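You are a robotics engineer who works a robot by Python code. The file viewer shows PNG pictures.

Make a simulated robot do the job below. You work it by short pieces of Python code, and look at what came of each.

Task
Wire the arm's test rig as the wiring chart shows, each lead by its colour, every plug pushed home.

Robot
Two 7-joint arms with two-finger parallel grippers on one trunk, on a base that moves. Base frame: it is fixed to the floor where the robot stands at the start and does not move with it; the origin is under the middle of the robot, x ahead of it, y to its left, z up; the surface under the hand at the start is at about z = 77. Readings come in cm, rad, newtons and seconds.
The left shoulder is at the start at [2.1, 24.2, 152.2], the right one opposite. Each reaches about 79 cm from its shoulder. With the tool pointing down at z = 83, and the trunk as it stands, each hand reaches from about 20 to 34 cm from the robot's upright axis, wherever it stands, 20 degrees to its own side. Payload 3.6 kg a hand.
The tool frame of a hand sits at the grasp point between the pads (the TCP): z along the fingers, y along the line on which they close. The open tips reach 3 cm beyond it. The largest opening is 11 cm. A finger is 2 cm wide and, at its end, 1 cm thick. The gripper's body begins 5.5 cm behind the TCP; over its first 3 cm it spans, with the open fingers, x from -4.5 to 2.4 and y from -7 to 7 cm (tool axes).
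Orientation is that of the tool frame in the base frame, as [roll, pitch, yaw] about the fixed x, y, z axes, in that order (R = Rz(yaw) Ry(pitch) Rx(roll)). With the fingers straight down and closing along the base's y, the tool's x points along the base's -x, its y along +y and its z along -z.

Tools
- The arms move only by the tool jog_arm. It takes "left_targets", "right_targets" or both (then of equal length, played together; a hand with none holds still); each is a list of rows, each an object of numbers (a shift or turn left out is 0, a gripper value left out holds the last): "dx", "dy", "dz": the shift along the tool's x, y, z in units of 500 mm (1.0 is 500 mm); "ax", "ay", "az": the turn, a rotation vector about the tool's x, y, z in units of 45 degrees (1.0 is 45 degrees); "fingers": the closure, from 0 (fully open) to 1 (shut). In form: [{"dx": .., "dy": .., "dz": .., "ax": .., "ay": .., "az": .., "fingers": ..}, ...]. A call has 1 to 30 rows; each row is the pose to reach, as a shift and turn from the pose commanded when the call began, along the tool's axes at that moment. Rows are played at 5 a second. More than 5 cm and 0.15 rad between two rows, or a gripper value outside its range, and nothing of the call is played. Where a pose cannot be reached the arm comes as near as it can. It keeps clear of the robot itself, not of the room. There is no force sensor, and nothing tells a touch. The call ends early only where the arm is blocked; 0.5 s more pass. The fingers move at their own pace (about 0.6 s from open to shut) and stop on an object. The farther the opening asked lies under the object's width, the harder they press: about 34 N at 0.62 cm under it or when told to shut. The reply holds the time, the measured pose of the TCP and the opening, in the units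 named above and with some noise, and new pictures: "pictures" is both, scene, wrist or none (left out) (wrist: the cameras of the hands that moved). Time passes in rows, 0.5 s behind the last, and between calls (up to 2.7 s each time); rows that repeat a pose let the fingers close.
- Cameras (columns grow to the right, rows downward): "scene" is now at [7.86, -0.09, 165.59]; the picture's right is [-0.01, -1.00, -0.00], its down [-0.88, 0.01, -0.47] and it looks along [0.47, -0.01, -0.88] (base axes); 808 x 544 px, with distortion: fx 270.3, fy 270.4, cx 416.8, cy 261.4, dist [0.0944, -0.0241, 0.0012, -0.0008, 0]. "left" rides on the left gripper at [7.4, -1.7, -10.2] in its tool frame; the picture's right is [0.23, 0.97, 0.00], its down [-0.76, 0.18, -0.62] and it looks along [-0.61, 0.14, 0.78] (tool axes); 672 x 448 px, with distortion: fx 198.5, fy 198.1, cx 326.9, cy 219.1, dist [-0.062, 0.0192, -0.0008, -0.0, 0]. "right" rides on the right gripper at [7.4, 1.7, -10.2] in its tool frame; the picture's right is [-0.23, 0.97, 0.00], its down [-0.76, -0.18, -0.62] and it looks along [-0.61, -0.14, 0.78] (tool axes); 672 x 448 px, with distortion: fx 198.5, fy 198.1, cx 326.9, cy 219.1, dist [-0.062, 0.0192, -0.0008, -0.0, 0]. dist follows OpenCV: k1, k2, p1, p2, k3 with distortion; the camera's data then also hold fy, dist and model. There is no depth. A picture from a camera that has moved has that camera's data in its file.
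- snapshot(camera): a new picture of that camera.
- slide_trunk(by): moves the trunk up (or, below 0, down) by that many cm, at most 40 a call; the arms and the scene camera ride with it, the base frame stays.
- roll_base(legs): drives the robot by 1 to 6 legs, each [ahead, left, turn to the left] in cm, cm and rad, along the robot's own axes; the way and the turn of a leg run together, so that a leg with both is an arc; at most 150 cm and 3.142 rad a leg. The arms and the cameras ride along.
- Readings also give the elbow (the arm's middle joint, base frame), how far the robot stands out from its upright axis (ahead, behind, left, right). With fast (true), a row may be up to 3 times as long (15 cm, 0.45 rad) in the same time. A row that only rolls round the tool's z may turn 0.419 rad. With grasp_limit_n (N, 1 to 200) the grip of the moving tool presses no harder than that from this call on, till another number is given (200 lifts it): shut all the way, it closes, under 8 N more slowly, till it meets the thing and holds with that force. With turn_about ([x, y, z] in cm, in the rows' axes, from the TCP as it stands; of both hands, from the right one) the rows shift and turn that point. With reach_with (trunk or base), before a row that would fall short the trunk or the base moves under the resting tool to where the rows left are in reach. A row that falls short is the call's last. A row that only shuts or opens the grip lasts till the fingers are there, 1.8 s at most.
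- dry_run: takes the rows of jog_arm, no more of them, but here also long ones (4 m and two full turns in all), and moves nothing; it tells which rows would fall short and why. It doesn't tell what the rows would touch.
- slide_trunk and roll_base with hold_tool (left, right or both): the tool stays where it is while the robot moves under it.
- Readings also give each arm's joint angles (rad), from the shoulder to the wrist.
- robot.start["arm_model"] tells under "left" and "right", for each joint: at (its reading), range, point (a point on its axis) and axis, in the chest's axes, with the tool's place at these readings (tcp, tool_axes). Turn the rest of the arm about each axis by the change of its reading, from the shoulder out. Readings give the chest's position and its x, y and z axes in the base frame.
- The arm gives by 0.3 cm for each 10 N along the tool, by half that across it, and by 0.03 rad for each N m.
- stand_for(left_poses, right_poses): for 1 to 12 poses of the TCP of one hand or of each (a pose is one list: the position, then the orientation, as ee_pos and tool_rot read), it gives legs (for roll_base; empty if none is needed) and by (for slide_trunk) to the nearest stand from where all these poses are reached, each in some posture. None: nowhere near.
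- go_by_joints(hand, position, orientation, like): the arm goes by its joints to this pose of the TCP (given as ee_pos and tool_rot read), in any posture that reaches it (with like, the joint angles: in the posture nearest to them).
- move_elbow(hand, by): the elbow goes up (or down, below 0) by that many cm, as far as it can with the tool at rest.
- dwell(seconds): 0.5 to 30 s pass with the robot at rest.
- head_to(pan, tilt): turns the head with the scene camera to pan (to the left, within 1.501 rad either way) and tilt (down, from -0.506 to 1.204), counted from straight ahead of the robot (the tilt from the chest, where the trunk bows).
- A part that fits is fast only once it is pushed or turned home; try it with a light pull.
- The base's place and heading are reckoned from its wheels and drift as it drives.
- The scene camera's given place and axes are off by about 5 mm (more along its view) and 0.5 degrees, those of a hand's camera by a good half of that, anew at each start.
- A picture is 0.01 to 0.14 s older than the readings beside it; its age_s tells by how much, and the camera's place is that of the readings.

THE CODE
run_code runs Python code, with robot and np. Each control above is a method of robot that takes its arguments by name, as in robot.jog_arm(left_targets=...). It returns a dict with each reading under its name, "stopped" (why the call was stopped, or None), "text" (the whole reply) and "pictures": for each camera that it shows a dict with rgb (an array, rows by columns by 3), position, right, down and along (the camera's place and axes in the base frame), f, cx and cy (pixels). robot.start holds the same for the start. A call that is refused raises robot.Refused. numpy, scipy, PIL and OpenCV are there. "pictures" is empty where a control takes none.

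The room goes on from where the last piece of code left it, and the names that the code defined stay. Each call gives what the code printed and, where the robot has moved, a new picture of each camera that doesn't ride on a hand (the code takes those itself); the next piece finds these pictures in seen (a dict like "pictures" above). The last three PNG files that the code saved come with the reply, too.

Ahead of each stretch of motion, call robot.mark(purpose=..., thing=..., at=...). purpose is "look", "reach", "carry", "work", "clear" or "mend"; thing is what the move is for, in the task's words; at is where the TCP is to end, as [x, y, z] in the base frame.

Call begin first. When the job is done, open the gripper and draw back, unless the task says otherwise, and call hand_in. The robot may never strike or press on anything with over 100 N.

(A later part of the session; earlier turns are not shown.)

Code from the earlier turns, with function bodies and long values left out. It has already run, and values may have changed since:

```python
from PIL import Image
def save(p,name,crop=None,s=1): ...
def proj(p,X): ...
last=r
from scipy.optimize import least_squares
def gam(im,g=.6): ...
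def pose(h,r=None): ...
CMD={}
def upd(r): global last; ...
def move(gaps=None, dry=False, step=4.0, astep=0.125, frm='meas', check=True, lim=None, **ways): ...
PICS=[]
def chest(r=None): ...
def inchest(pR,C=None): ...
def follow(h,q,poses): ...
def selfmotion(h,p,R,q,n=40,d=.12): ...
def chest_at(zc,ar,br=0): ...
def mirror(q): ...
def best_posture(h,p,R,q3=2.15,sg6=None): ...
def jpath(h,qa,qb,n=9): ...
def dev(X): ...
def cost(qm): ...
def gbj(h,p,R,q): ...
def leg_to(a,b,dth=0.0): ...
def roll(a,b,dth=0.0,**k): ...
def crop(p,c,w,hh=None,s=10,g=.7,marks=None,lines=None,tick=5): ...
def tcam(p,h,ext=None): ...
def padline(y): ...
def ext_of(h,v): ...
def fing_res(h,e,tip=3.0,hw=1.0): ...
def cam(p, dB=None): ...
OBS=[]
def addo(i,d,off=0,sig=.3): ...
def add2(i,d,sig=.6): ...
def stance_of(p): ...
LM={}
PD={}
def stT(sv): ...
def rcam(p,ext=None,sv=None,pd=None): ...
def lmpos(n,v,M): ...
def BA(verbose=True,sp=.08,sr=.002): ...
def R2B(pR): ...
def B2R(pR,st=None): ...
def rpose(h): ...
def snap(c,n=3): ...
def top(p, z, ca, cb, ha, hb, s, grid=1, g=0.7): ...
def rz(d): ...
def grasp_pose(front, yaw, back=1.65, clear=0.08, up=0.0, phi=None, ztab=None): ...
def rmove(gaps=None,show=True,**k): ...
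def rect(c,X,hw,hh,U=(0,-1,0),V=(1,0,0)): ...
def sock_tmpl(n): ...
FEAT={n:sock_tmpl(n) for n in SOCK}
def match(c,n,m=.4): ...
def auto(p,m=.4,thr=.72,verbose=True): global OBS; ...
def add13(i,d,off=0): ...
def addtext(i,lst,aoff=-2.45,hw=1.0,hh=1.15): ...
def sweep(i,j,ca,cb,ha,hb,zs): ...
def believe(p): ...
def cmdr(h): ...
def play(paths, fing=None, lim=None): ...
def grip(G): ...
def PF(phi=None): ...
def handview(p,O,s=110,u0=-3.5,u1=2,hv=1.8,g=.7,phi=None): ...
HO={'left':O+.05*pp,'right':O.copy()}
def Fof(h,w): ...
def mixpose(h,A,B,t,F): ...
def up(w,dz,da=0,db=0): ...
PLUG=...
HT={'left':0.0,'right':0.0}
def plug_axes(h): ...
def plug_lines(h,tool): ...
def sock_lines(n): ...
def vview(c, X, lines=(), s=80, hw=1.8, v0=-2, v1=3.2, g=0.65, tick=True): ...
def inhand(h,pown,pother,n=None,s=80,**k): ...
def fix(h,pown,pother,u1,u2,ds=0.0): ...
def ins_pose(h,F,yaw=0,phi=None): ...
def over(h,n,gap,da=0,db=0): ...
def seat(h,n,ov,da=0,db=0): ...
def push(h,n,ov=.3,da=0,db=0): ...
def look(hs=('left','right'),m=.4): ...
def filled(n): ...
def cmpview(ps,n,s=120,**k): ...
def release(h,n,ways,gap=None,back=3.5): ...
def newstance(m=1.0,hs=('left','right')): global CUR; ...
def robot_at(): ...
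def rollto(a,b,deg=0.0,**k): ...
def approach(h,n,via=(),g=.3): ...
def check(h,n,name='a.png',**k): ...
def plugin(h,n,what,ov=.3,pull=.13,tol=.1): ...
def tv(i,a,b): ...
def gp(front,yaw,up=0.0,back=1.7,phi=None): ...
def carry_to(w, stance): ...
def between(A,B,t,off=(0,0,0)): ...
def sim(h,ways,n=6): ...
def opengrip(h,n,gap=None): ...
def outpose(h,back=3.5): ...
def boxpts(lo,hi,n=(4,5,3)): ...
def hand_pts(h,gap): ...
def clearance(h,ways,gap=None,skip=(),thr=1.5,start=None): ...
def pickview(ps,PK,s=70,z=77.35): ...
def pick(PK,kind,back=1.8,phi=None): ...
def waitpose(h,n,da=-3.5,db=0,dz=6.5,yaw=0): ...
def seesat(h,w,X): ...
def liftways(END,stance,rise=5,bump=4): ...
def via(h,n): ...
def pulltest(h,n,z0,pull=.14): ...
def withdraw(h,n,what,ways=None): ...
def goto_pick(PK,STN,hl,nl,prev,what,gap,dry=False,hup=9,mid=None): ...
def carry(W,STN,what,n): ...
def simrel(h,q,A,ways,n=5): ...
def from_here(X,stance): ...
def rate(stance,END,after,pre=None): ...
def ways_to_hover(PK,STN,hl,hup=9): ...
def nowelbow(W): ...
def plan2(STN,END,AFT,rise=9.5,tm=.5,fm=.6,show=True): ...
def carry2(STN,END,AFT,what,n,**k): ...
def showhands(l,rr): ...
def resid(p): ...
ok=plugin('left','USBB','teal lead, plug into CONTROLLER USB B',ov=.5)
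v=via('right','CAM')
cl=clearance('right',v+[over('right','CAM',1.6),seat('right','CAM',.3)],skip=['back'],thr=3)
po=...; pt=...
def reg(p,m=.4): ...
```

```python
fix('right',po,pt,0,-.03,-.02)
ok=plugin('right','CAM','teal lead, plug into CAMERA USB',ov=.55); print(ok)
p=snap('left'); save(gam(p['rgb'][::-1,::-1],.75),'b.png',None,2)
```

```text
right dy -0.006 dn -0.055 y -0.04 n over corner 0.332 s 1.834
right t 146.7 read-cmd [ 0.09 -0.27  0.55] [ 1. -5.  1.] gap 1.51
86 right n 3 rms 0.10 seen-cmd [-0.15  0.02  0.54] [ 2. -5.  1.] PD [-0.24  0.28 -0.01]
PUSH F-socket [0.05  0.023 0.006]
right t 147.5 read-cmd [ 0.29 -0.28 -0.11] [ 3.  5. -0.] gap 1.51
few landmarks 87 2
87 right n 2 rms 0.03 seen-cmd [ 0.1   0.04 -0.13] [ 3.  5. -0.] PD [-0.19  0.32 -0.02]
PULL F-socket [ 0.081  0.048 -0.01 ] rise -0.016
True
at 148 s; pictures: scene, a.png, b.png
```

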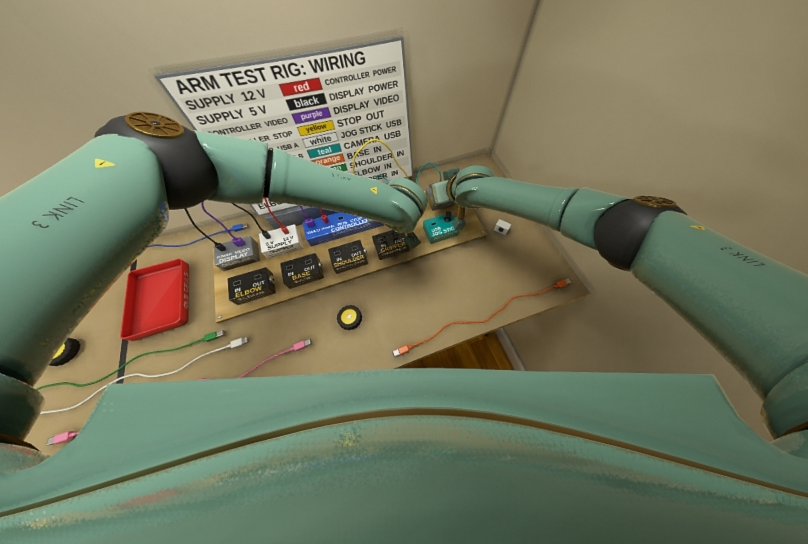

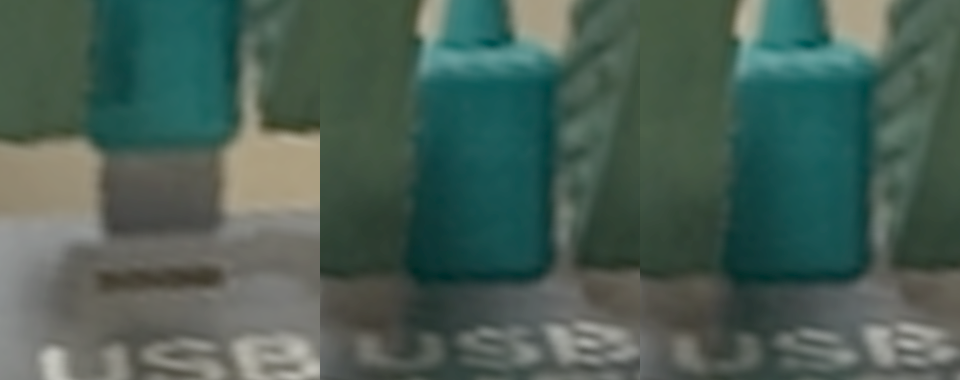

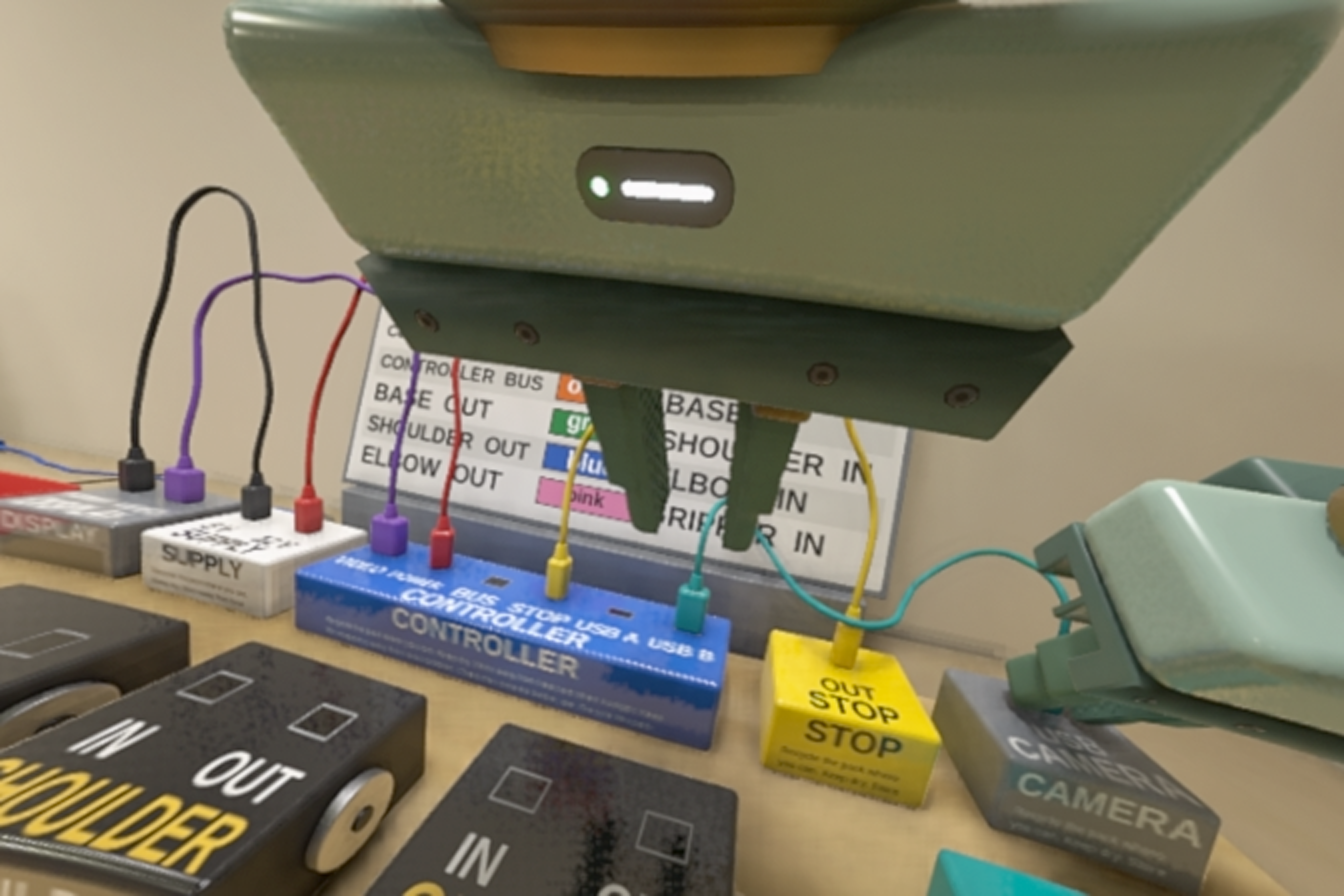

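```python
PK={'left':((32.45,-35.8),90),'right':((34.05,-81.2),-90)}
for st in [(-3,-35,-30),(-3,-33,-30),(-1,-33,-32),(-2,-36,-34),(-4,-36,-27)]:
    W=ways_to_hover(PK,st,'right'); rate(st,PK,{h:[gp(*PK[h])] for h in PK},W); print('    now elbow',nowelbow(W))
```

```text
(-3, -35, -30)  | l mar 0.40 q4 1.11 q6 -1.56 err 0.000 elb -31 | r mar 0.36 q4 0.82 q6 -0.62 err 0.000 elb -75
    now elbow -74.6
(-3, -33, -30)  | l mar 0.36 q4 1.00 q6 -1.55 err 0.000 elb -31 | r mar 0.36 q4 0.80 q6 -0.62 err 0.000 elb -74
    now elbow -74.7
(-1, -33, -32)  | l mar 0.39 q4 1.10 q6 -1.56 err 0.000 elb -31 | r mar 0.35 q4 0.89 q6 -0.62 err 0.000 elb -75
    now elbow -74.8
(-2, -36, -34)  | l mar 0.38 q4 1.27 q6 -1.56 err 0.000 elb -32 | r mar 0.33 q4 0.78 q6 -0.62 err 0.000 elb -75
    now elbow -74.2
(-4, -36, -27)  | l mar 0.39 q4 1.06 q6 -1.55 err 0.000 elb -31 | r mar 0.37 q4 0.86 q6 -0.62 err 0.000 elb -76
    now elbow -74.9
at 148 s; pictures: none, as the robot has not moved
```

```python
l,rr=goto_pick(PK,(-3,-35,-30),'right','CAM','teal lead','orange lead',2.7)
print(B2R((np.array(last['right_elbow']),np.eye(3)))[0])
```

```text
{'left': {}, 'right': {'fing:back': 1.23}}
left q [ 1.42  0.1  -2.16  1.46  2.39 -2.09  1.07] margin 0.40 q6max -1.56 err 0.000 elbow b -20..-15 z>119
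right q [ 1.43  0.16 -2.16  1.24  1.48 -1.79 -0.14] margin 0.40 q6max -0.60 err 0.000 elbow b -75..-69 z>111
right t 148.2 read-cmd [ 0.29 -0.3  -0.03] [ 3.  5. -0.] gap 2.29
left t 153.3 err [ 0.22 -0.09  0.1 ] [5. 0. 4.] gap 2.72 q [ 1.42  0.1  -2.15  1.46  2.4  -2.11  1.09]
right t 153.3 err [ 0.4  -0.13 -0.05] [1. 4. 8.] gap 2.66 q [ 1.41  0.18 -2.12  1.23  1.46 -1.81 -0.16]
roll t 155.0 None [ -2.53 -34.9  -30.03]
89 left n 34 rms 0.11 PD [-0.09 -0.05  0.04]
few landmarks 90 1
90 right n 1 rms 0.08 PD [-0.1   0.15 -0.07]
stance 11 [-0.429  0.353  0.022] robot [ -2.48 -34.54 -30.1 ]
[ 13.594 -75.42  119.21 ]
at 155 s; pictures: scene, a.png
```

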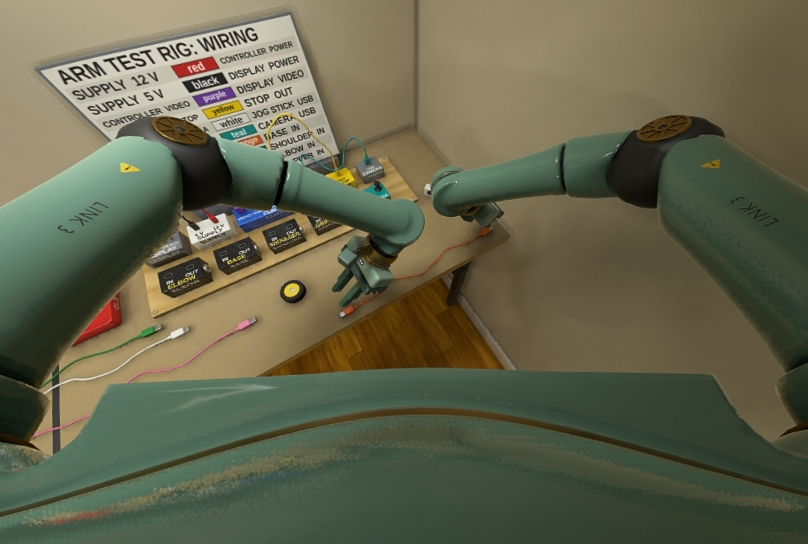

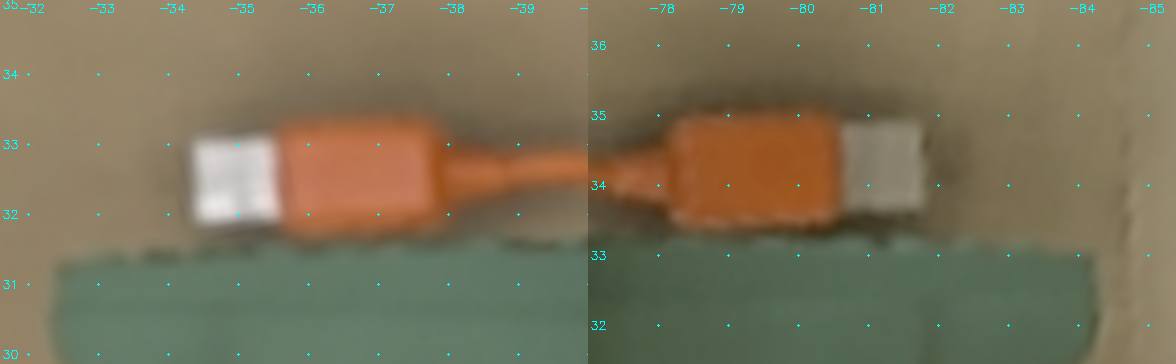

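```python
PLUG['bus'].update(w=1.5,t=1.25,L=2.3,sl=1.2)
PK={'left':((32.5,-35.7),92),'right':((34.25,-80.47),-88)}
l,rr=pick(PK,'bus',back=1.8)
END={'left':waitpose('left','BUS',db=17),'right':waitpose('right','BUS')}
AFT={'left':[seat('left','BA_IN',0)],'right':[seat('right','BUS',0),waitpose('right','BA_IN',da=-3.5,db=-17)]}
for st in [(9,-24.7,0),(8,-22,-10),(8,-20,-20)]: rate(st,END,AFT); print('   now',nowelbow(liftways(END,st))); plan2(st,END,AFT)
```

```text
left {} q [ 1.17  0.03 -2.13  1.12  2.21 -2.04  0.92] margin 0.42 q6max -2.04 err 0.000 elbow b -31..-30 z>112
right {} q [ 1.2   0.04 -2.17  0.91  1.29 -1.59 -0.28] margin 0.40 q6max -1.59 err 0.000 elbow b -75..-71 z>113
left t 157.7 read-cmd [ 0.21  0.24 -0.  ] [ 2.  3. -3.] gap 1.39
right t 157.7 read-cmd [ 0.09 -0.07  0.09] [-2. -0. -1.] gap 1.39
91 left n 4 rms 0.10 seen-cmd [0.15 0.07 0.06] [ 1.  3. -2.] PD [-0.06 -0.17  0.06]
few landmarks 92 0
92 right n 0 rms 0.00 seen-cmd [-0.01  0.07  0.01] [-2.  0.  0.] PD [-0.1   0.15 -0.07]
(9, -24.7, 0)  | l mar 0.42 q4 1.14 q6 -1.30 err 0.000 elb 8 | r mar 0.42 q4 0.95 q6 -1.08 err 0.000 elb -62
   now -79.9
(9, -24.7, 0)  | l mar 0.42 q4 1.18 q6 -1.30 err 0.000 now -31.0 elb 1.4 {} | r mar 0.43 q4 1.00 q6 -1.08 err 0.000 now -75.5 elb -62.2 {}
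(8, -22, -10)  | l mar 0.42 q4 1.14 q6 -1.38 err 0.000 elb 8 | r mar 0.42 q4 0.89 q6 -0.87 err 0.000 elb -61
   now -77.1
(8, -22, -10)  | l mar 0.42 q4 1.18 q6 -1.39 err 0.000 now -31.0 elb -1.7 {} | r mar 0.42 q4 0.89 q6 -0.87 err 0.000 now -75.5 elb -60.8 {}
(8, -20, -20)  | l mar 0.39 q4 1.14 q6 -1.47 err 0.000 elb 7 | r mar 0.12 q4 0.46 q6 -0.61 err 0.000 elb -59
   now -74.6
(8, -20, -20)  | l mar 0.41 q4 1.18 q6 -1.47 err 0.000 now -31.0 elb -6.1 {} | r mar 0.11 q4 0.46 q6 -0.61 err 0.000 now -75.5 elb -58.8 {}
at 158 s; pictures: scene, a.png
```

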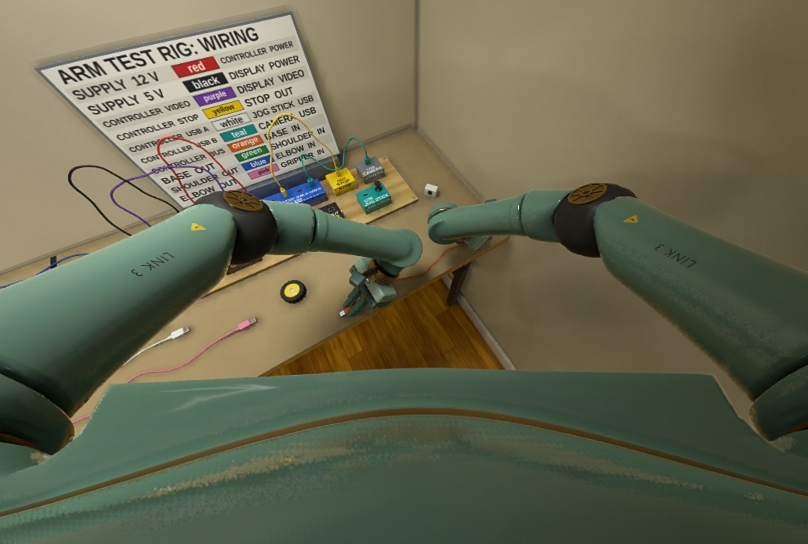

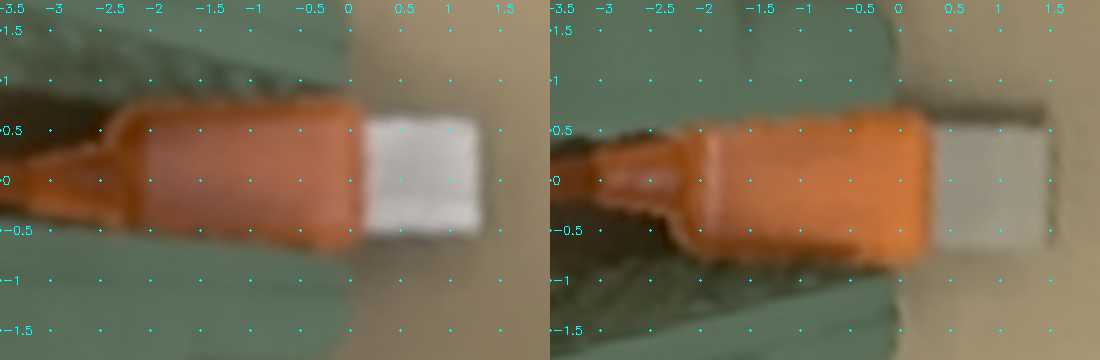

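```python
PLUG['bus'].update(w=1.4); HO['right']=HO['right']+.17*plug_axes('right')[0]
l,rr=carry2((9,-24,-10),END,AFT,'orange lead','BA_IN',rise=11,fm=.45); showhands(l,rr)
```

```text
(9, -24, -10)  | l mar 0.38 q4 1.19 q6 -1.40 err 0.000 now -30.9 elb -3.2 {} | r mar 0.39 q4 0.91 q6 -0.92 err 0.000 now -76.0 elb -61.4 {}
left t 159.1 err [ 0.21  0.19 -0.01] [ 0.  3. -5.] gap 1.39 q [ 1.47  0.1  -2.15  1.46  2.48 -2.12  1.09]
right t 159.1 err [-0.04 -0.15  0.04] [-1. -1. -1.] gap 1.39 q [ 1.45  0.19 -2.11  1.36  1.5  -1.9  -0.09]
roll t 160.8 None [  8.6  -24.13  -9.53]
93 left n 8 rms 0.16 PD [-0.02 -0.11  0.03]
94 right n 5 rms 0.14 PD [-0.07  0.1   0.08]
stance 12 [-0.526  0.422  0.015] robot [  8.54 -23.76  -9.96]
left q [ 1.33  0.6  -1.91  1.74  0.74 -1.39  2.21] margin 0.46 q6max -1.39 err 0.000 elbow b -3..10 z>119
right q [ 1.18  0.16 -1.67  1.35  0.7  -1.24  1.75] margin 0.51 q6max -1.24 err 0.000 elbow b -59..-55 z>114
left t 166.0 err [ 0.2   0.07 -0.03] [-3.  4. -1.] gap 1.38 q [ 1.32  0.61 -1.89  1.74  0.74 -1.39  2.19]
right t 166.0 err [ 0.2   0.06 -0.13] [-2. -0.  0.] gap 1.38 q [ 1.17  0.16 -1.66  1.34  0.7  -1.24  1.74]
95 left n 15 rms 0.19 seen-cmd [-0.16  0.1  -0.05] [-3.  5.  6.] PD [-0.35  0.03 -0.02]
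96 right n 17 rms 0.10 seen-cmd [-0.05  0.18 -0.1 ] [-2. -0.  5.] PD [-0.25  0.12  0.03]
at 166 s; pictures: scene, a.png
```

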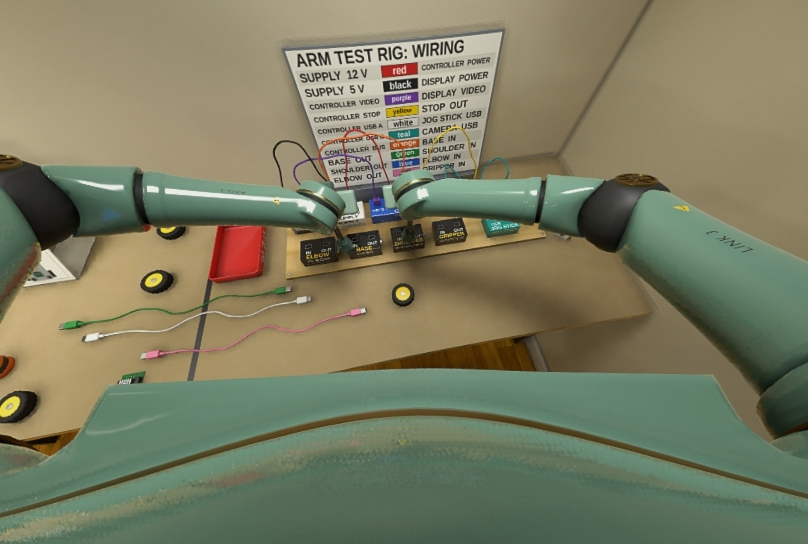

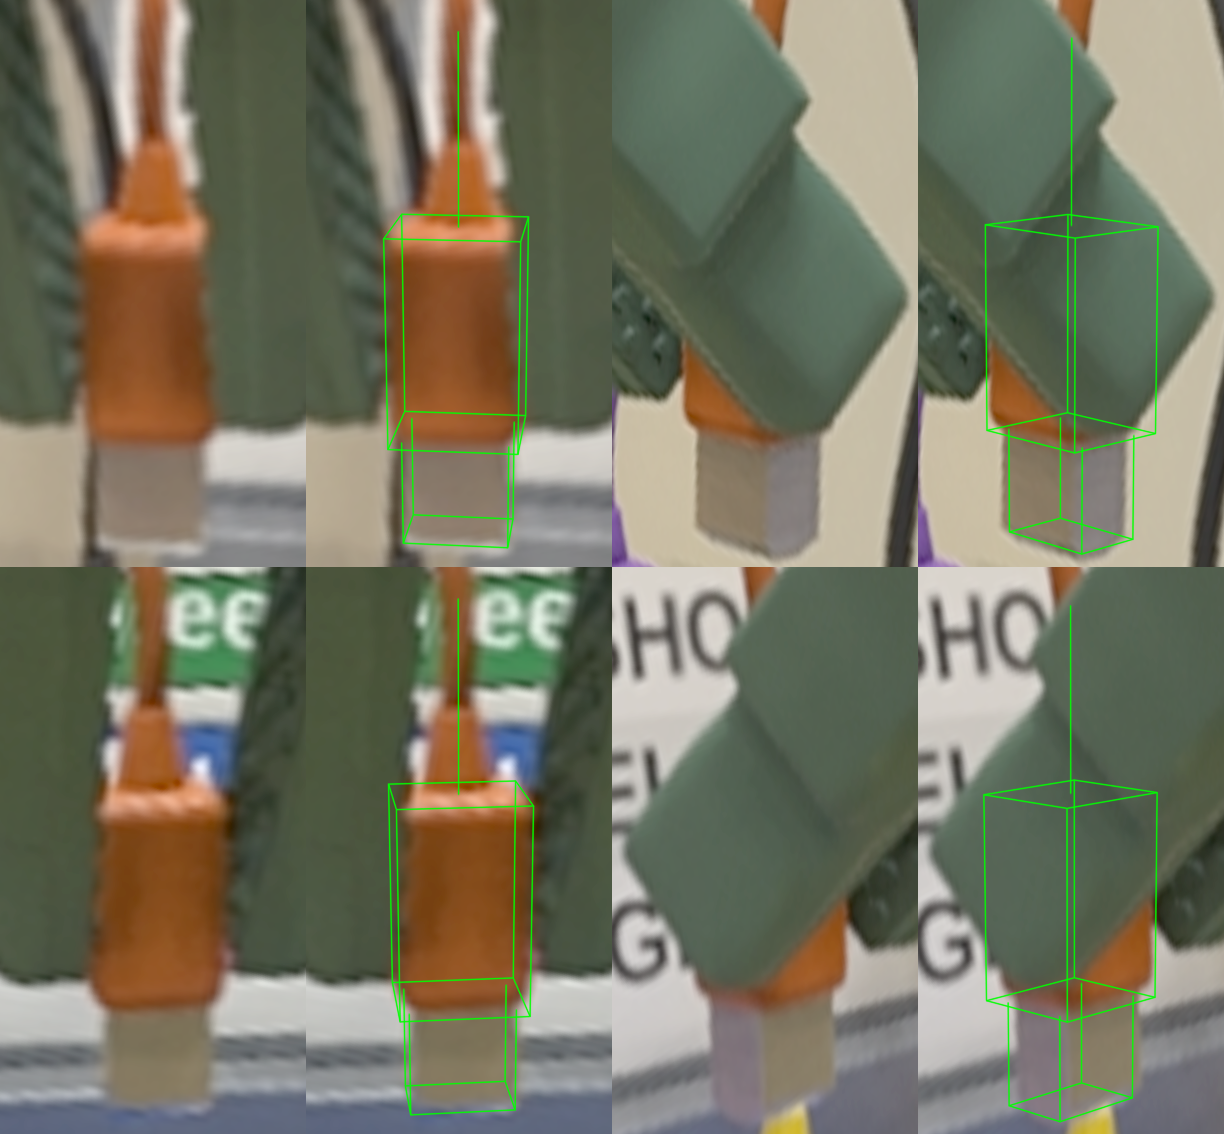

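```python
PLUG['bus'].update(sw=1.14,st=.82)
HT['left']=-.02;HT['right']=-.025
fix('left',l,rr,-.03,-.06,.04); fix('right',rr,l,.04,.075,-.01)
v=via('right','BUS'); print(clearance('right',v+[over('right','BUS',1.6),seat('right','BUS',0)],skip=['back']))
approach('right','BUS',v,g=.35); po,pt=check('right','BUS',v0=-2.6,v1=.6)
```

```text
left dy 0.023 dn 0.061 y 0.063 n over corner 0.45 s 1.848
right dy -0.032 dn 0.073 y -0.072 n over corner 0.449 s 1.97
{'fing:CSTOP': 1.28, 'fing:CPOW': 1.14}
right t 167.3 err [ 0.12 -0.15 -0.06] [ 4. -0. -4.] gap 1.38 q [ 1.11  0.02 -1.68  0.98  0.57 -0.97  1.63]
97 left n 15 rms 0.34 seen-cmd [ 0.   -0.01  0.01] [-0.  1. -0.] PD [-0.35  0.02 -0.01]
98 right n 10 rms 0.28 seen-cmd [-0.07 -0.02 -0.08] [ 2. -0. -0.] PD [-0.18  0.12 -0.02]
tip-socket [-0.069 -0.014  0.27 ]
at 167 s; pictures: scene, a.png
```

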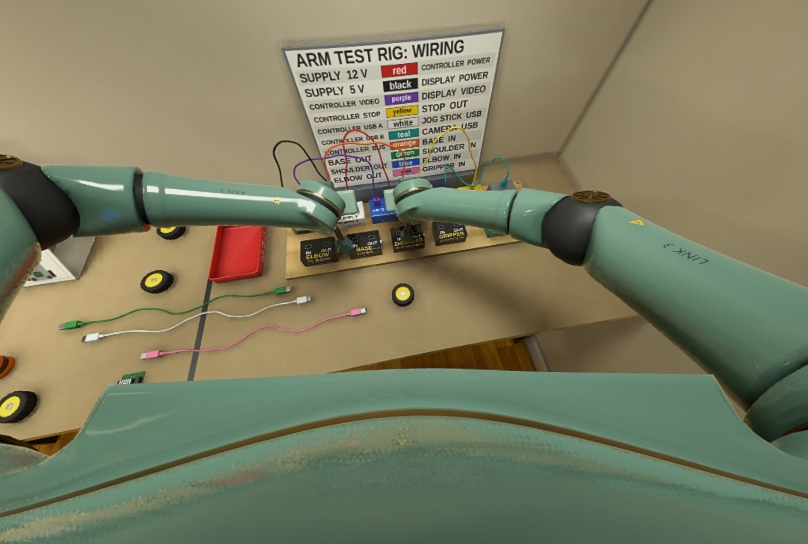

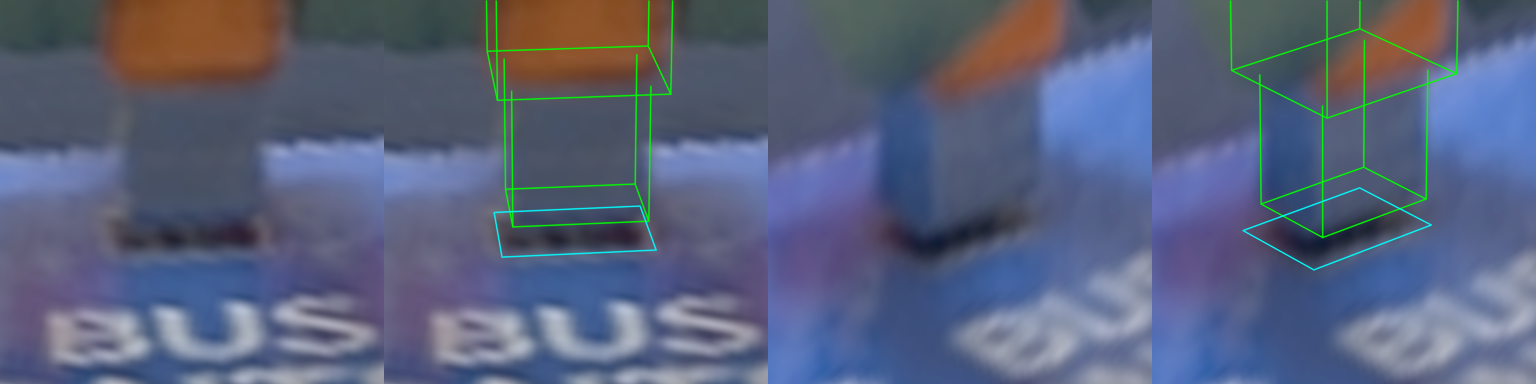

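```python
fix('right',po,pt,.02,0)
ok=plugin('right','BUS','orange lead, plug into CONTROLLER BUS',ov=.5); print(ok); Image.open('a.png').save('b.png')
if ok:
    w=[waitpose('right','BA_IN',da=-1,db=-17)]; print(clearance('right',[outpose('right')]+w,2.2,skip=['BUS']),*sim('right',[R2B(x) for x in w]))
    withdraw('right','BUS','orange lead',w)
    robot.mark(purpose='carry',thing='orange lead',at=R2B(seat('left','BA_IN',0))[0].tolist())
    v=[over('left','BA_IN',3.6,da=1.0,db=.3)]; print(clearance('left',v+[over('left','BA_IN',1.6),seat('left','BA_IN',0)],skip=['front']))
    approach('left','BA_IN',v,g=.35); po,pt=check('left','BA_IN',v0=-2.6,v1=.6)
```

```text
right dy -0.023 dn -0.028 y -0.095 n over corner 0.421 s 1.97
right t 168.9 read-cmd [-0.07 -0.23  0.64] [ 2. -3. -6.] gap 1.38
99 right n 8 rms 0.14 seen-cmd [-0.17 -0.01  0.49] [ 3. -3.  0.] PD [-0.11  0.22 -0.15]
PUSH F-socket [ 0.001 -0.003 -0.003]
right t 169.8 read-cmd [ 0.13 -0.24  0.04] [ 3.  8. -7.] gap 1.38
100 right n 8 rms 0.18 seen-cmd [ 0.01 -0.02 -0.11] [3. 7. 0.] PD [-0.12  0.22 -0.15]
PULL F-socket [-0.014 -0.01  -0.   ] rise 0.002
True
{'fing:back': 1.39, 'fing:CSTOP': 0.89, 'fing:CSTOPcable': 1.49, 'fing:CPOW': 0.71, 'fing:CPOWcable': 1.31} q [ 1.08  0.35 -1.66  1.74  0.61 -1.49  1.93] margin 0.49 q6max -1.04 err 0.000 elbow b -61..-53 z>111
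right t 170.5 read-cmd [ 0.18 -0.23  0.12] [-7. -0. -7.] gap 2.19
right t 172.0 err [0.28 0.01 0.3 ] [-4. -2. -5.] gap 2.19 q [ 1.09  0.34 -1.66  1.73  0.62 -1.49  1.93]
{}
left t 173.3 err [ 0.31 -0.12  0.01] [ -1.  -2. -12.] gap 1.38 q [ 1.16  0.53 -1.92  1.79  0.61 -1.57  2.4 ]
101 left n 17 rms 0.22 seen-cmd [-0.01 -0.08 -0.06] [-1. -2. -5.] PD [-0.32  0.04 -0.07]
102 right n 23 rms 0.13 seen-cmd [-0.    0.    0.12] [-6.  0.  1.] PD [-0.28 -0.   -0.17]
tip-socket [-0.004 -0.091  0.289]
at 173 s; pictures: scene, b.png, a.png
```

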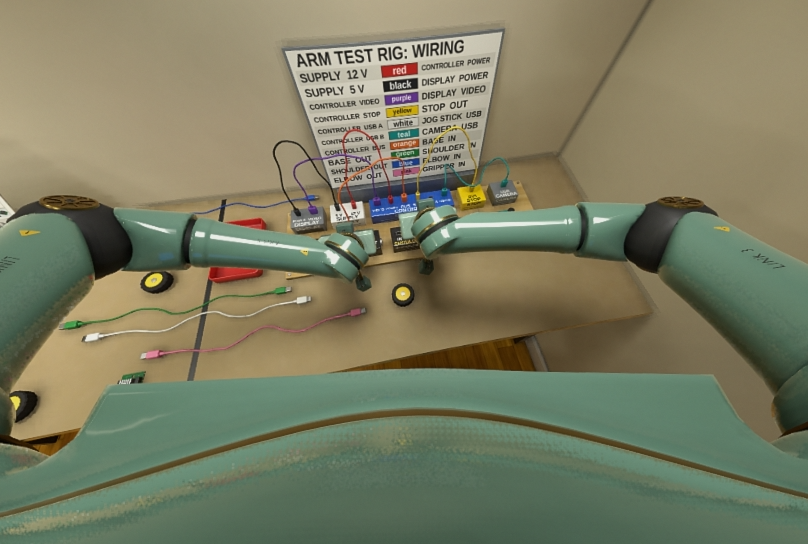

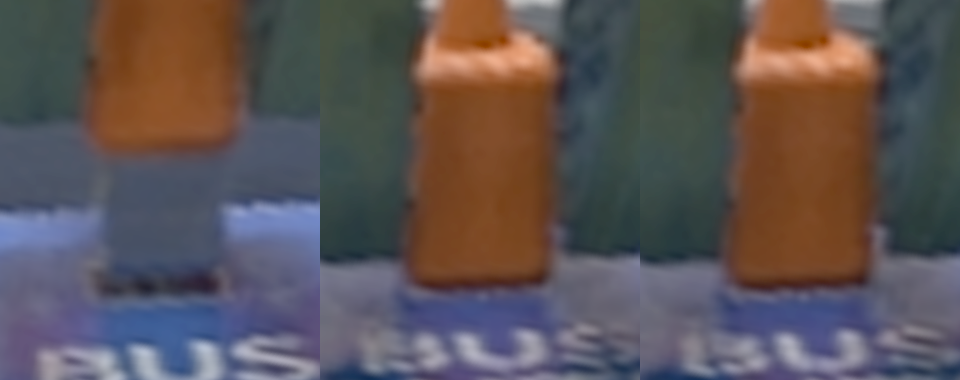

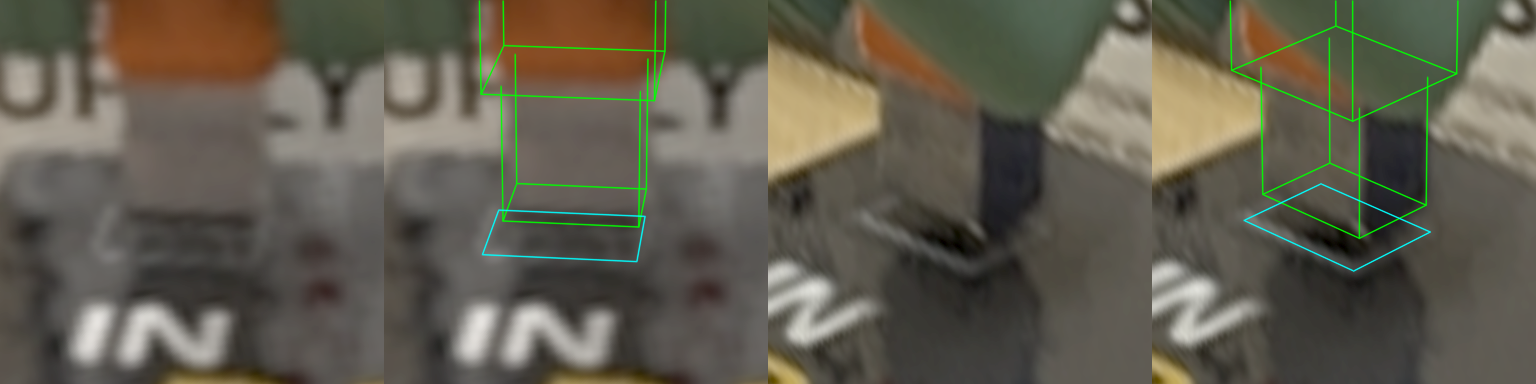

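```python
fix('left',po,pt,.03,.01)
ok=plugin('left','BA_IN','orange lead, plug into BASE IN',ov=.5); print(ok); Image.open('a.png').save('b.png')
if ok:
    PK={'left':((47.4,41.2),90),'right':((47.3,-3.8),-90)}
    l,rr=goto_pick(PK,(8.5,18.7,0),'left','BA_IN','orange lead','white lead',2.6)
```

```text
left dy -0.032 dn 0.019 y 0.031 n over corner 0.469 s 1.848
left t 174.9 read-cmd [ 0.22 -0.    0.55] [-2. -5. -4.] gap 1.38
103 left n 10 rms 0.19 seen-cmd [-0.16  0.05  0.45] [-3. -5.  0.] PD [-0.38  0.05 -0.1 ]
PUSH F-socket [ 0.022  0.04  -0.041]
left t 175.4 read-cmd [ 0.42  0.   -0.06] [-2.  5. -4.] gap 1.38
104 left n 10 rms 0.16 seen-cmd [ 0.04  0.06 -0.15] [-4.  5. -0.] PD [-0.38  0.05 -0.09]
PULL F-socket [ 0.021  0.041 -0.036] rise 0.005
True
{'left': {'fing:front': 1.22}, 'right': {}}
left q [ 1.46  0.18 -2.22  1.56  2.03 -2.11  0.69] margin 0.35 q6max -1.56 err 0.000 elbow b -3..9 z>113
right q [ 1.4   0.24 -2.12  1.57  2.01 -2.23  0.73] margin 0.44 q6max -1.49 err 0.000 elbow b -63..-58 z>112
left t 176.2 read-cmd [0.38 0.09 0.05] [ 3. -5. -7.] gap 2.19
left t 181.2 err [0.32 0.13 0.05] [ 1.  3. -7.] gap 2.59 q [ 1.44  0.2  -2.19  1.56  2.02 -2.14  0.68]
right t 181.2 err [0.07 0.11 0.27] [ -1.   2. -13.] gap 2.56 q [ 1.4   0.23 -2.12  1.57  2.04 -2.24  0.74]
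roll t 184.3 None [ 8.52 18.99 -0.22]
few landmarks 105 0
105 left n 0 rms 0.00 PD [0. 0. 0.]
106 right n 20 rms 0.11 PD [-0.12  0.15  0.08]
stance 13 [-0.482  0.735  0.021] robot [ 8.26 19.04  0.15]
at 184 s; pictures: scene, b.png, a.png
```

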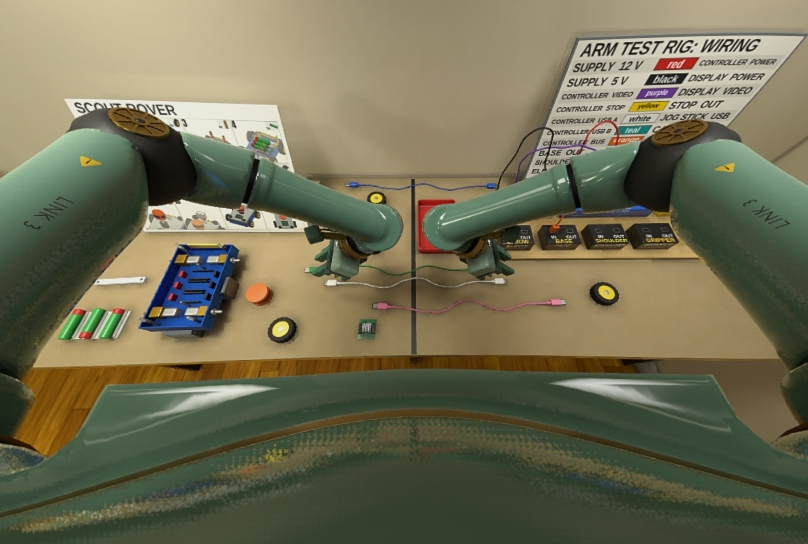

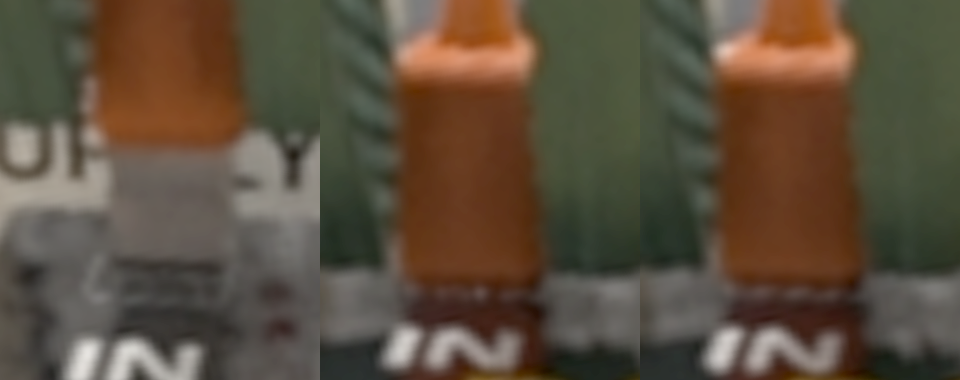

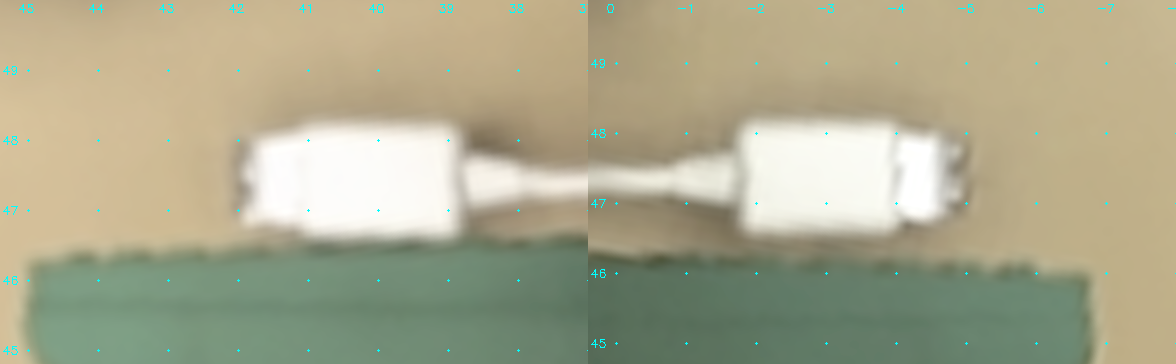

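```python
PK={'left':((47.42,41.05),90),'right':((47.37,-4.02),-90)}
l,rr=pick(PK,'usb',back=1.8)
END={'left':waitpose('left','USBA'),'right':waitpose('right','USBA',db=-17)}
MID={h:up(END[h],1.0,da=-16) for h in END}
AFT={'left':[END['left'],seat('left','USBA',0),waitpose('left','JOG',da=-1,db=17)],'right':[END['right'],seat('right','JOG',0)]}
for st in [(8,-30,-20),(6,-30,-15),(6,-28,-20),(4,-30,-20),(5,-27,-25),(3,-33,-25)]: rate(st,MID,AFT)
```

```text
left {} q [ 1.2   0.11 -2.17  1.24  1.8  -2.02  0.52] margin 0.38 q6max -2.02 err 0.000 elbow b 44..47 z>113
right {} q [ 1.16  0.17 -2.08  1.27  1.75 -2.1   0.55] margin 0.46 q6max -2.10 err 0.000 elbow b -10..-8 z>112
left t 186.5 read-cmd [-0.01  0.21  0.02] [ 3.  2. -0.] gap 1.46
right t 186.5 read-cmd [0.06 0.01 0.09] [-3.  2. -2.] gap 1.5
few landmarks 107 0
107 left n 0 rms 0.00 seen-cmd [-0.01  0.21  0.02] [ 3.  2. -0.] PD [0. 0. 0.]
108 right n 12 rms 0.17 seen-cmd [0.06 0.05 0.05] [-5.  1. -1.] PD [-0.01  0.05 -0.04]
(8, -30, -20)  | l mar 0.22 q4 1.10 q6 -1.35 err 0.000 elb -15 | r mar 0.47 q4 1.25 q6 -0.86 err 0.000 elb -79
(6, -30, -15)  | l mar 0.11 q4 0.83 q6 -1.06 err 0.000 elb -19 | r mar 0.47 q4 1.26 q6 -0.84 err 0.000 elb -79
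(6, -28, -20)  | l mar 0.32 q4 0.90 q6 -1.24 err 0.000 elb -16 | r mar 0.47 q4 1.12 q6 -0.77 err 0.000 elb -77
(4, -30, -20)  | l mar 0.10 q4 0.88 q6 -1.06 err 0.000 elb -19 | r mar 0.47 q4 0.98 q6 -0.74 err 0.000 elb -77
(5, -27, -25)  | l mar 0.28 q4 0.95 q6 -1.28 err 0.000 elb -16 | r mar 0.47 q4 0.87 q6 -0.68 err 0.000 elb -74
(3, -33, -25)  | l mar 0.31 q4 1.11 q6 -1.25 err 0.000 elb -16 | r mar 0.33 q4 0.69 q6 -0.67 err 0.000 elb -77
at 187 s; pictures: scene, a.png
```

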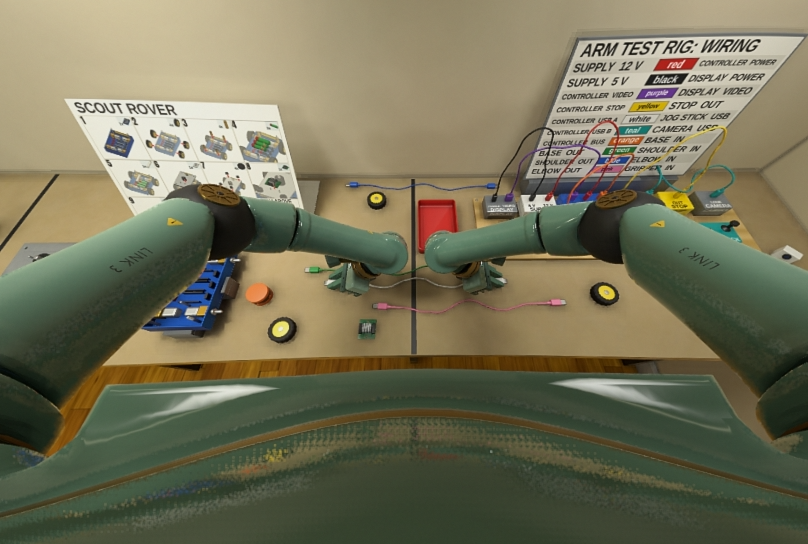

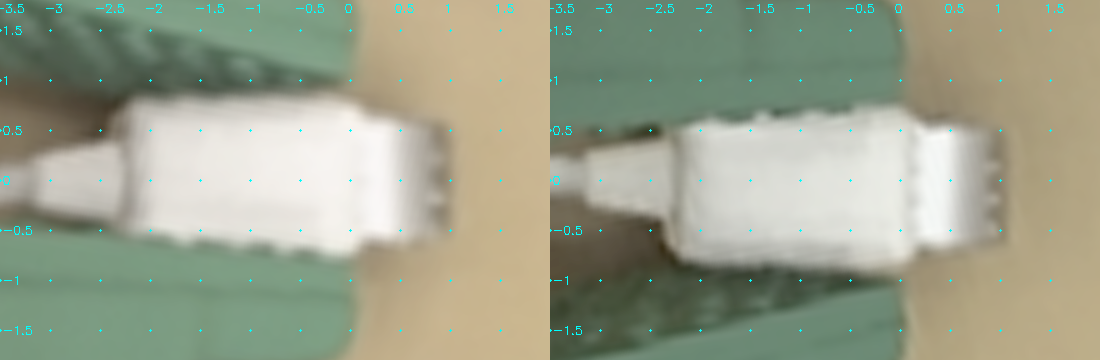

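```python
def legs_of(path):
    cur=robot_at(); L=[];tr=[]
    for a,b,deg in path:
        th=np.radians(cur[2]); t=np.radians(deg-cur[2]); t=0.0 if abs(t)<.012 else t
        Vf=lambda t:np.eye(2) if abs(t)<1e-4 else np.array([[np.sin(t),-(1-np.cos(t))],[1-np.cos(t),np.sin(t)]])/t
        Q=np.array([[np.cos(th),np.sin(th)],[-np.sin(th),np.cos(th)]]); v=np.linalg.solve(Vf(t),Q@[a-cur[0],b-cur[1]]); L.append([float(v[0]),float(v[1]),float(t)])
        for u in np.linspace(0,1,7)[1:]: tr.append(tuple(np.r_[cur[:2]+Q.T@(Vf(t*u)@(v*u)),cur[2]+np.degrees(t*u)]))
        cur=np.array(tr[-1])
    return L,tr
def rollpath(path):
    r=robot.roll_base(legs=legs_of(path)[0]); upd(r); print('roll t',r['time'],r['stopped'],robot_at())
    for h in CMD: CMD[h]=pose(h)
    if r['stopped']: print(r['text']); raise RuntimeError('roll stopped')
def swept(h,w,path,thr=4):
    ws=[(from_here(w[0],s_),rz(s_[2]-robot_at()[2])@w[1]) for s_ in legs_of(path)[1]]; out={}; A=w
    for B in ws:
        for k,v in clearance(h,[B],start=A,thr=thr).items(): out[k]=min(v,out.get(k,99))
        A=B
    return out
STN=(5,-27,-25); path=[(3,6,-20),STN]; W=liftways(MID,STN)
cl=[clearance(h,W[h],skip=['table']) for h in W]+[swept(h,W[h][-1],path) for h in W]+[clearance(h,[END[h]],start=MID[h],thr=2.5) for h in W]; print(cl)
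if min([v for c_ in cl for v in c_.values()],default=9)>1.4:
    robot.mark(purpose='carry',thing='white lead',at=R2B(seat('left','USBA',0))[0].tolist())
    rmove(**W,frm='cmd'); rollpath(path); newstance()
    print(B2R((np.array(last['right_elbow']),np.eye(3)))[0])
    rmove(left=[END['left']],right=[END['right']],frm='cmd'); l,rr=look(); believe(l);believe(rr); showhands(l,rr)
```

```text
[{}, {}, {}, {}, {}, {}]
left t 191.2 err [ 0.04 -0.    0.03] [-2. -3. -6.] gap 1.46 q [ 1.38  0.19 -2.02  1.8   1.25 -2.04  2.98]
right t 191.2 err [0.18 0.02 0.09] [ 2.  0. -1.] gap 1.49 q [ 1.    0.61 -1.46  1.78  0.65 -1.08  1.3 ]
roll t 194.9 None [  4.69 -27.34 -25.29]
109 left n 16 rms 0.15 PD [ 0.02 -0.02 -0.04]
110 right n 16 rms 0.17 PD [ 0.03  0.06 -0.02]
stance 14 [-0.604  0.971  0.028] robot [  4.56 -27.4  -24.92]
[ 12.217 -74.688 111.5  ]
left t 197.0 err [0.12 0.1  0.06] [ 1. -2.  5.] gap 1.46 q [ 1.41  0.27 -1.99  1.34  1.02 -1.46  2.38]
right t 197.0 err [ 0.06  0.05 -0.03] [3. 0. 4.] gap 1.49 q [ 1.18  0.11 -1.49  0.86  0.94 -0.7   0.8 ]
111 left n 18 rms 0.22 seen-cmd [ 0.08  0.06 -0.05] [-1. -3.  5.] PD [-0.04 -0.04 -0.1 ]
112 right n 8 rms 0.13 seen-cmd [ 0.04  0.04 -0.04] [2. 0. 4.] PD [-0.02 -0.01 -0.01]
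at 197 s; pictures: scene, a.png
```

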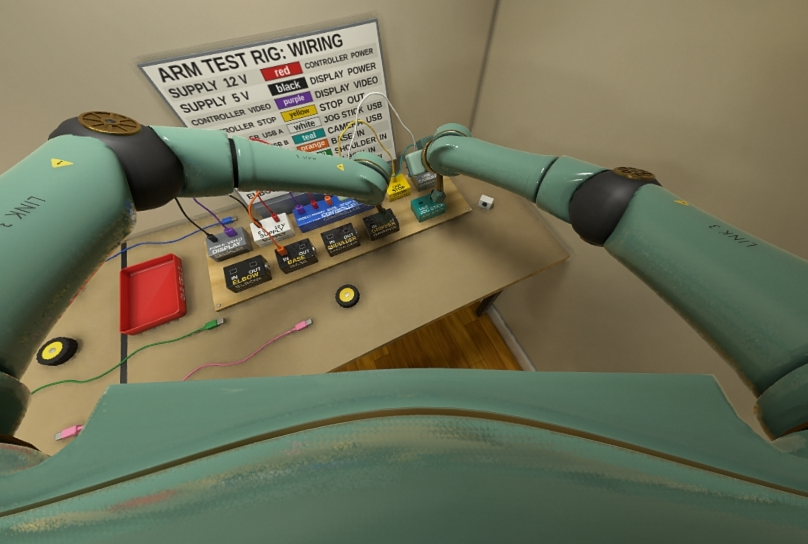

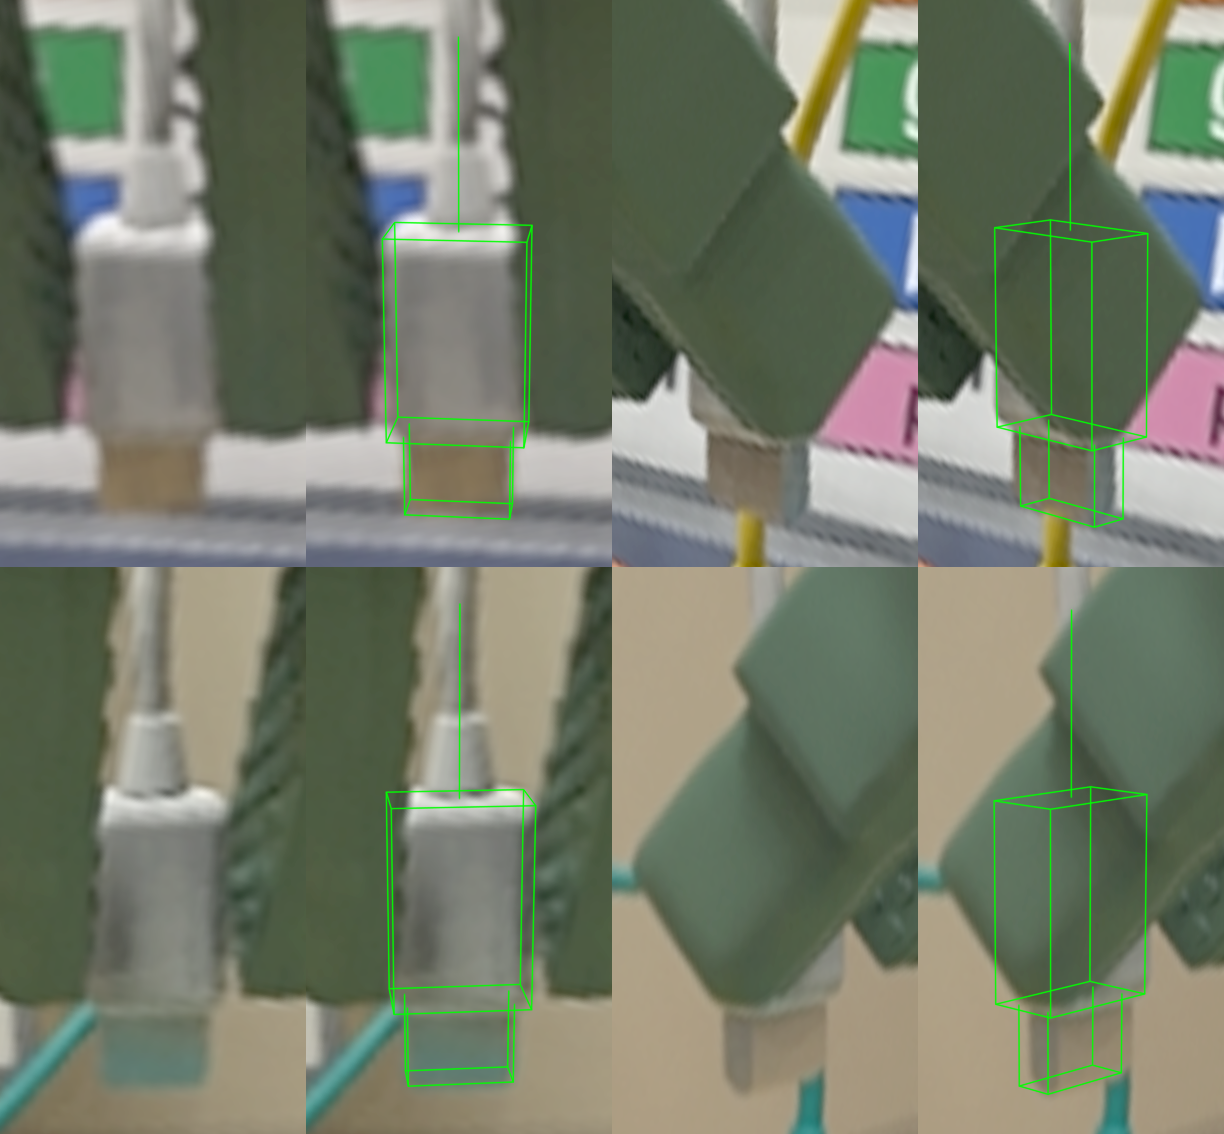

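```python
fix('left',l,rr,0,-.083,0); HT['right']=-.02; fix('right',rr,l,.015,.105,.05)
v=via('left','USBA'); print(clearance('left',v+[over('left','USBA',1.6),seat('left','USBA',0)],skip=['back']))
approach('left','USBA',v,g=.35); po,pt=check('left','USBA',v0=-2.4,v1=.6)
```

```text
left dy -0.014 dn 0.131 y 0.026 n over corner 0.356 s 1.8
right dy 0.001 dn 0.147 y -0.039 n over corner 0.336 s 1.854
{'fing:CSTOP': 1.18, 'fing:USBB': 1.16}
left t 198.4 err [-0.    0.01 -0.02] [ 1. -2. -6.] gap 1.46 q [ 1.3   0.18 -1.99  1.02  0.92 -1.2   2.21]
113 left n 10 rms 0.20 seen-cmd [-0.01  0.03 -0.04] [-0. -4. -3.] PD [-0.01  0.02 -0.01]
114 right n 7 rms 0.15 seen-cmd [-0.01  0.02  0.01] [-1.  0. -1.] PD [-0.03  0.01  0.01]
tip-socket [0.006 0.018 0.324]
at 199 s; pictures: scene, a.png
```

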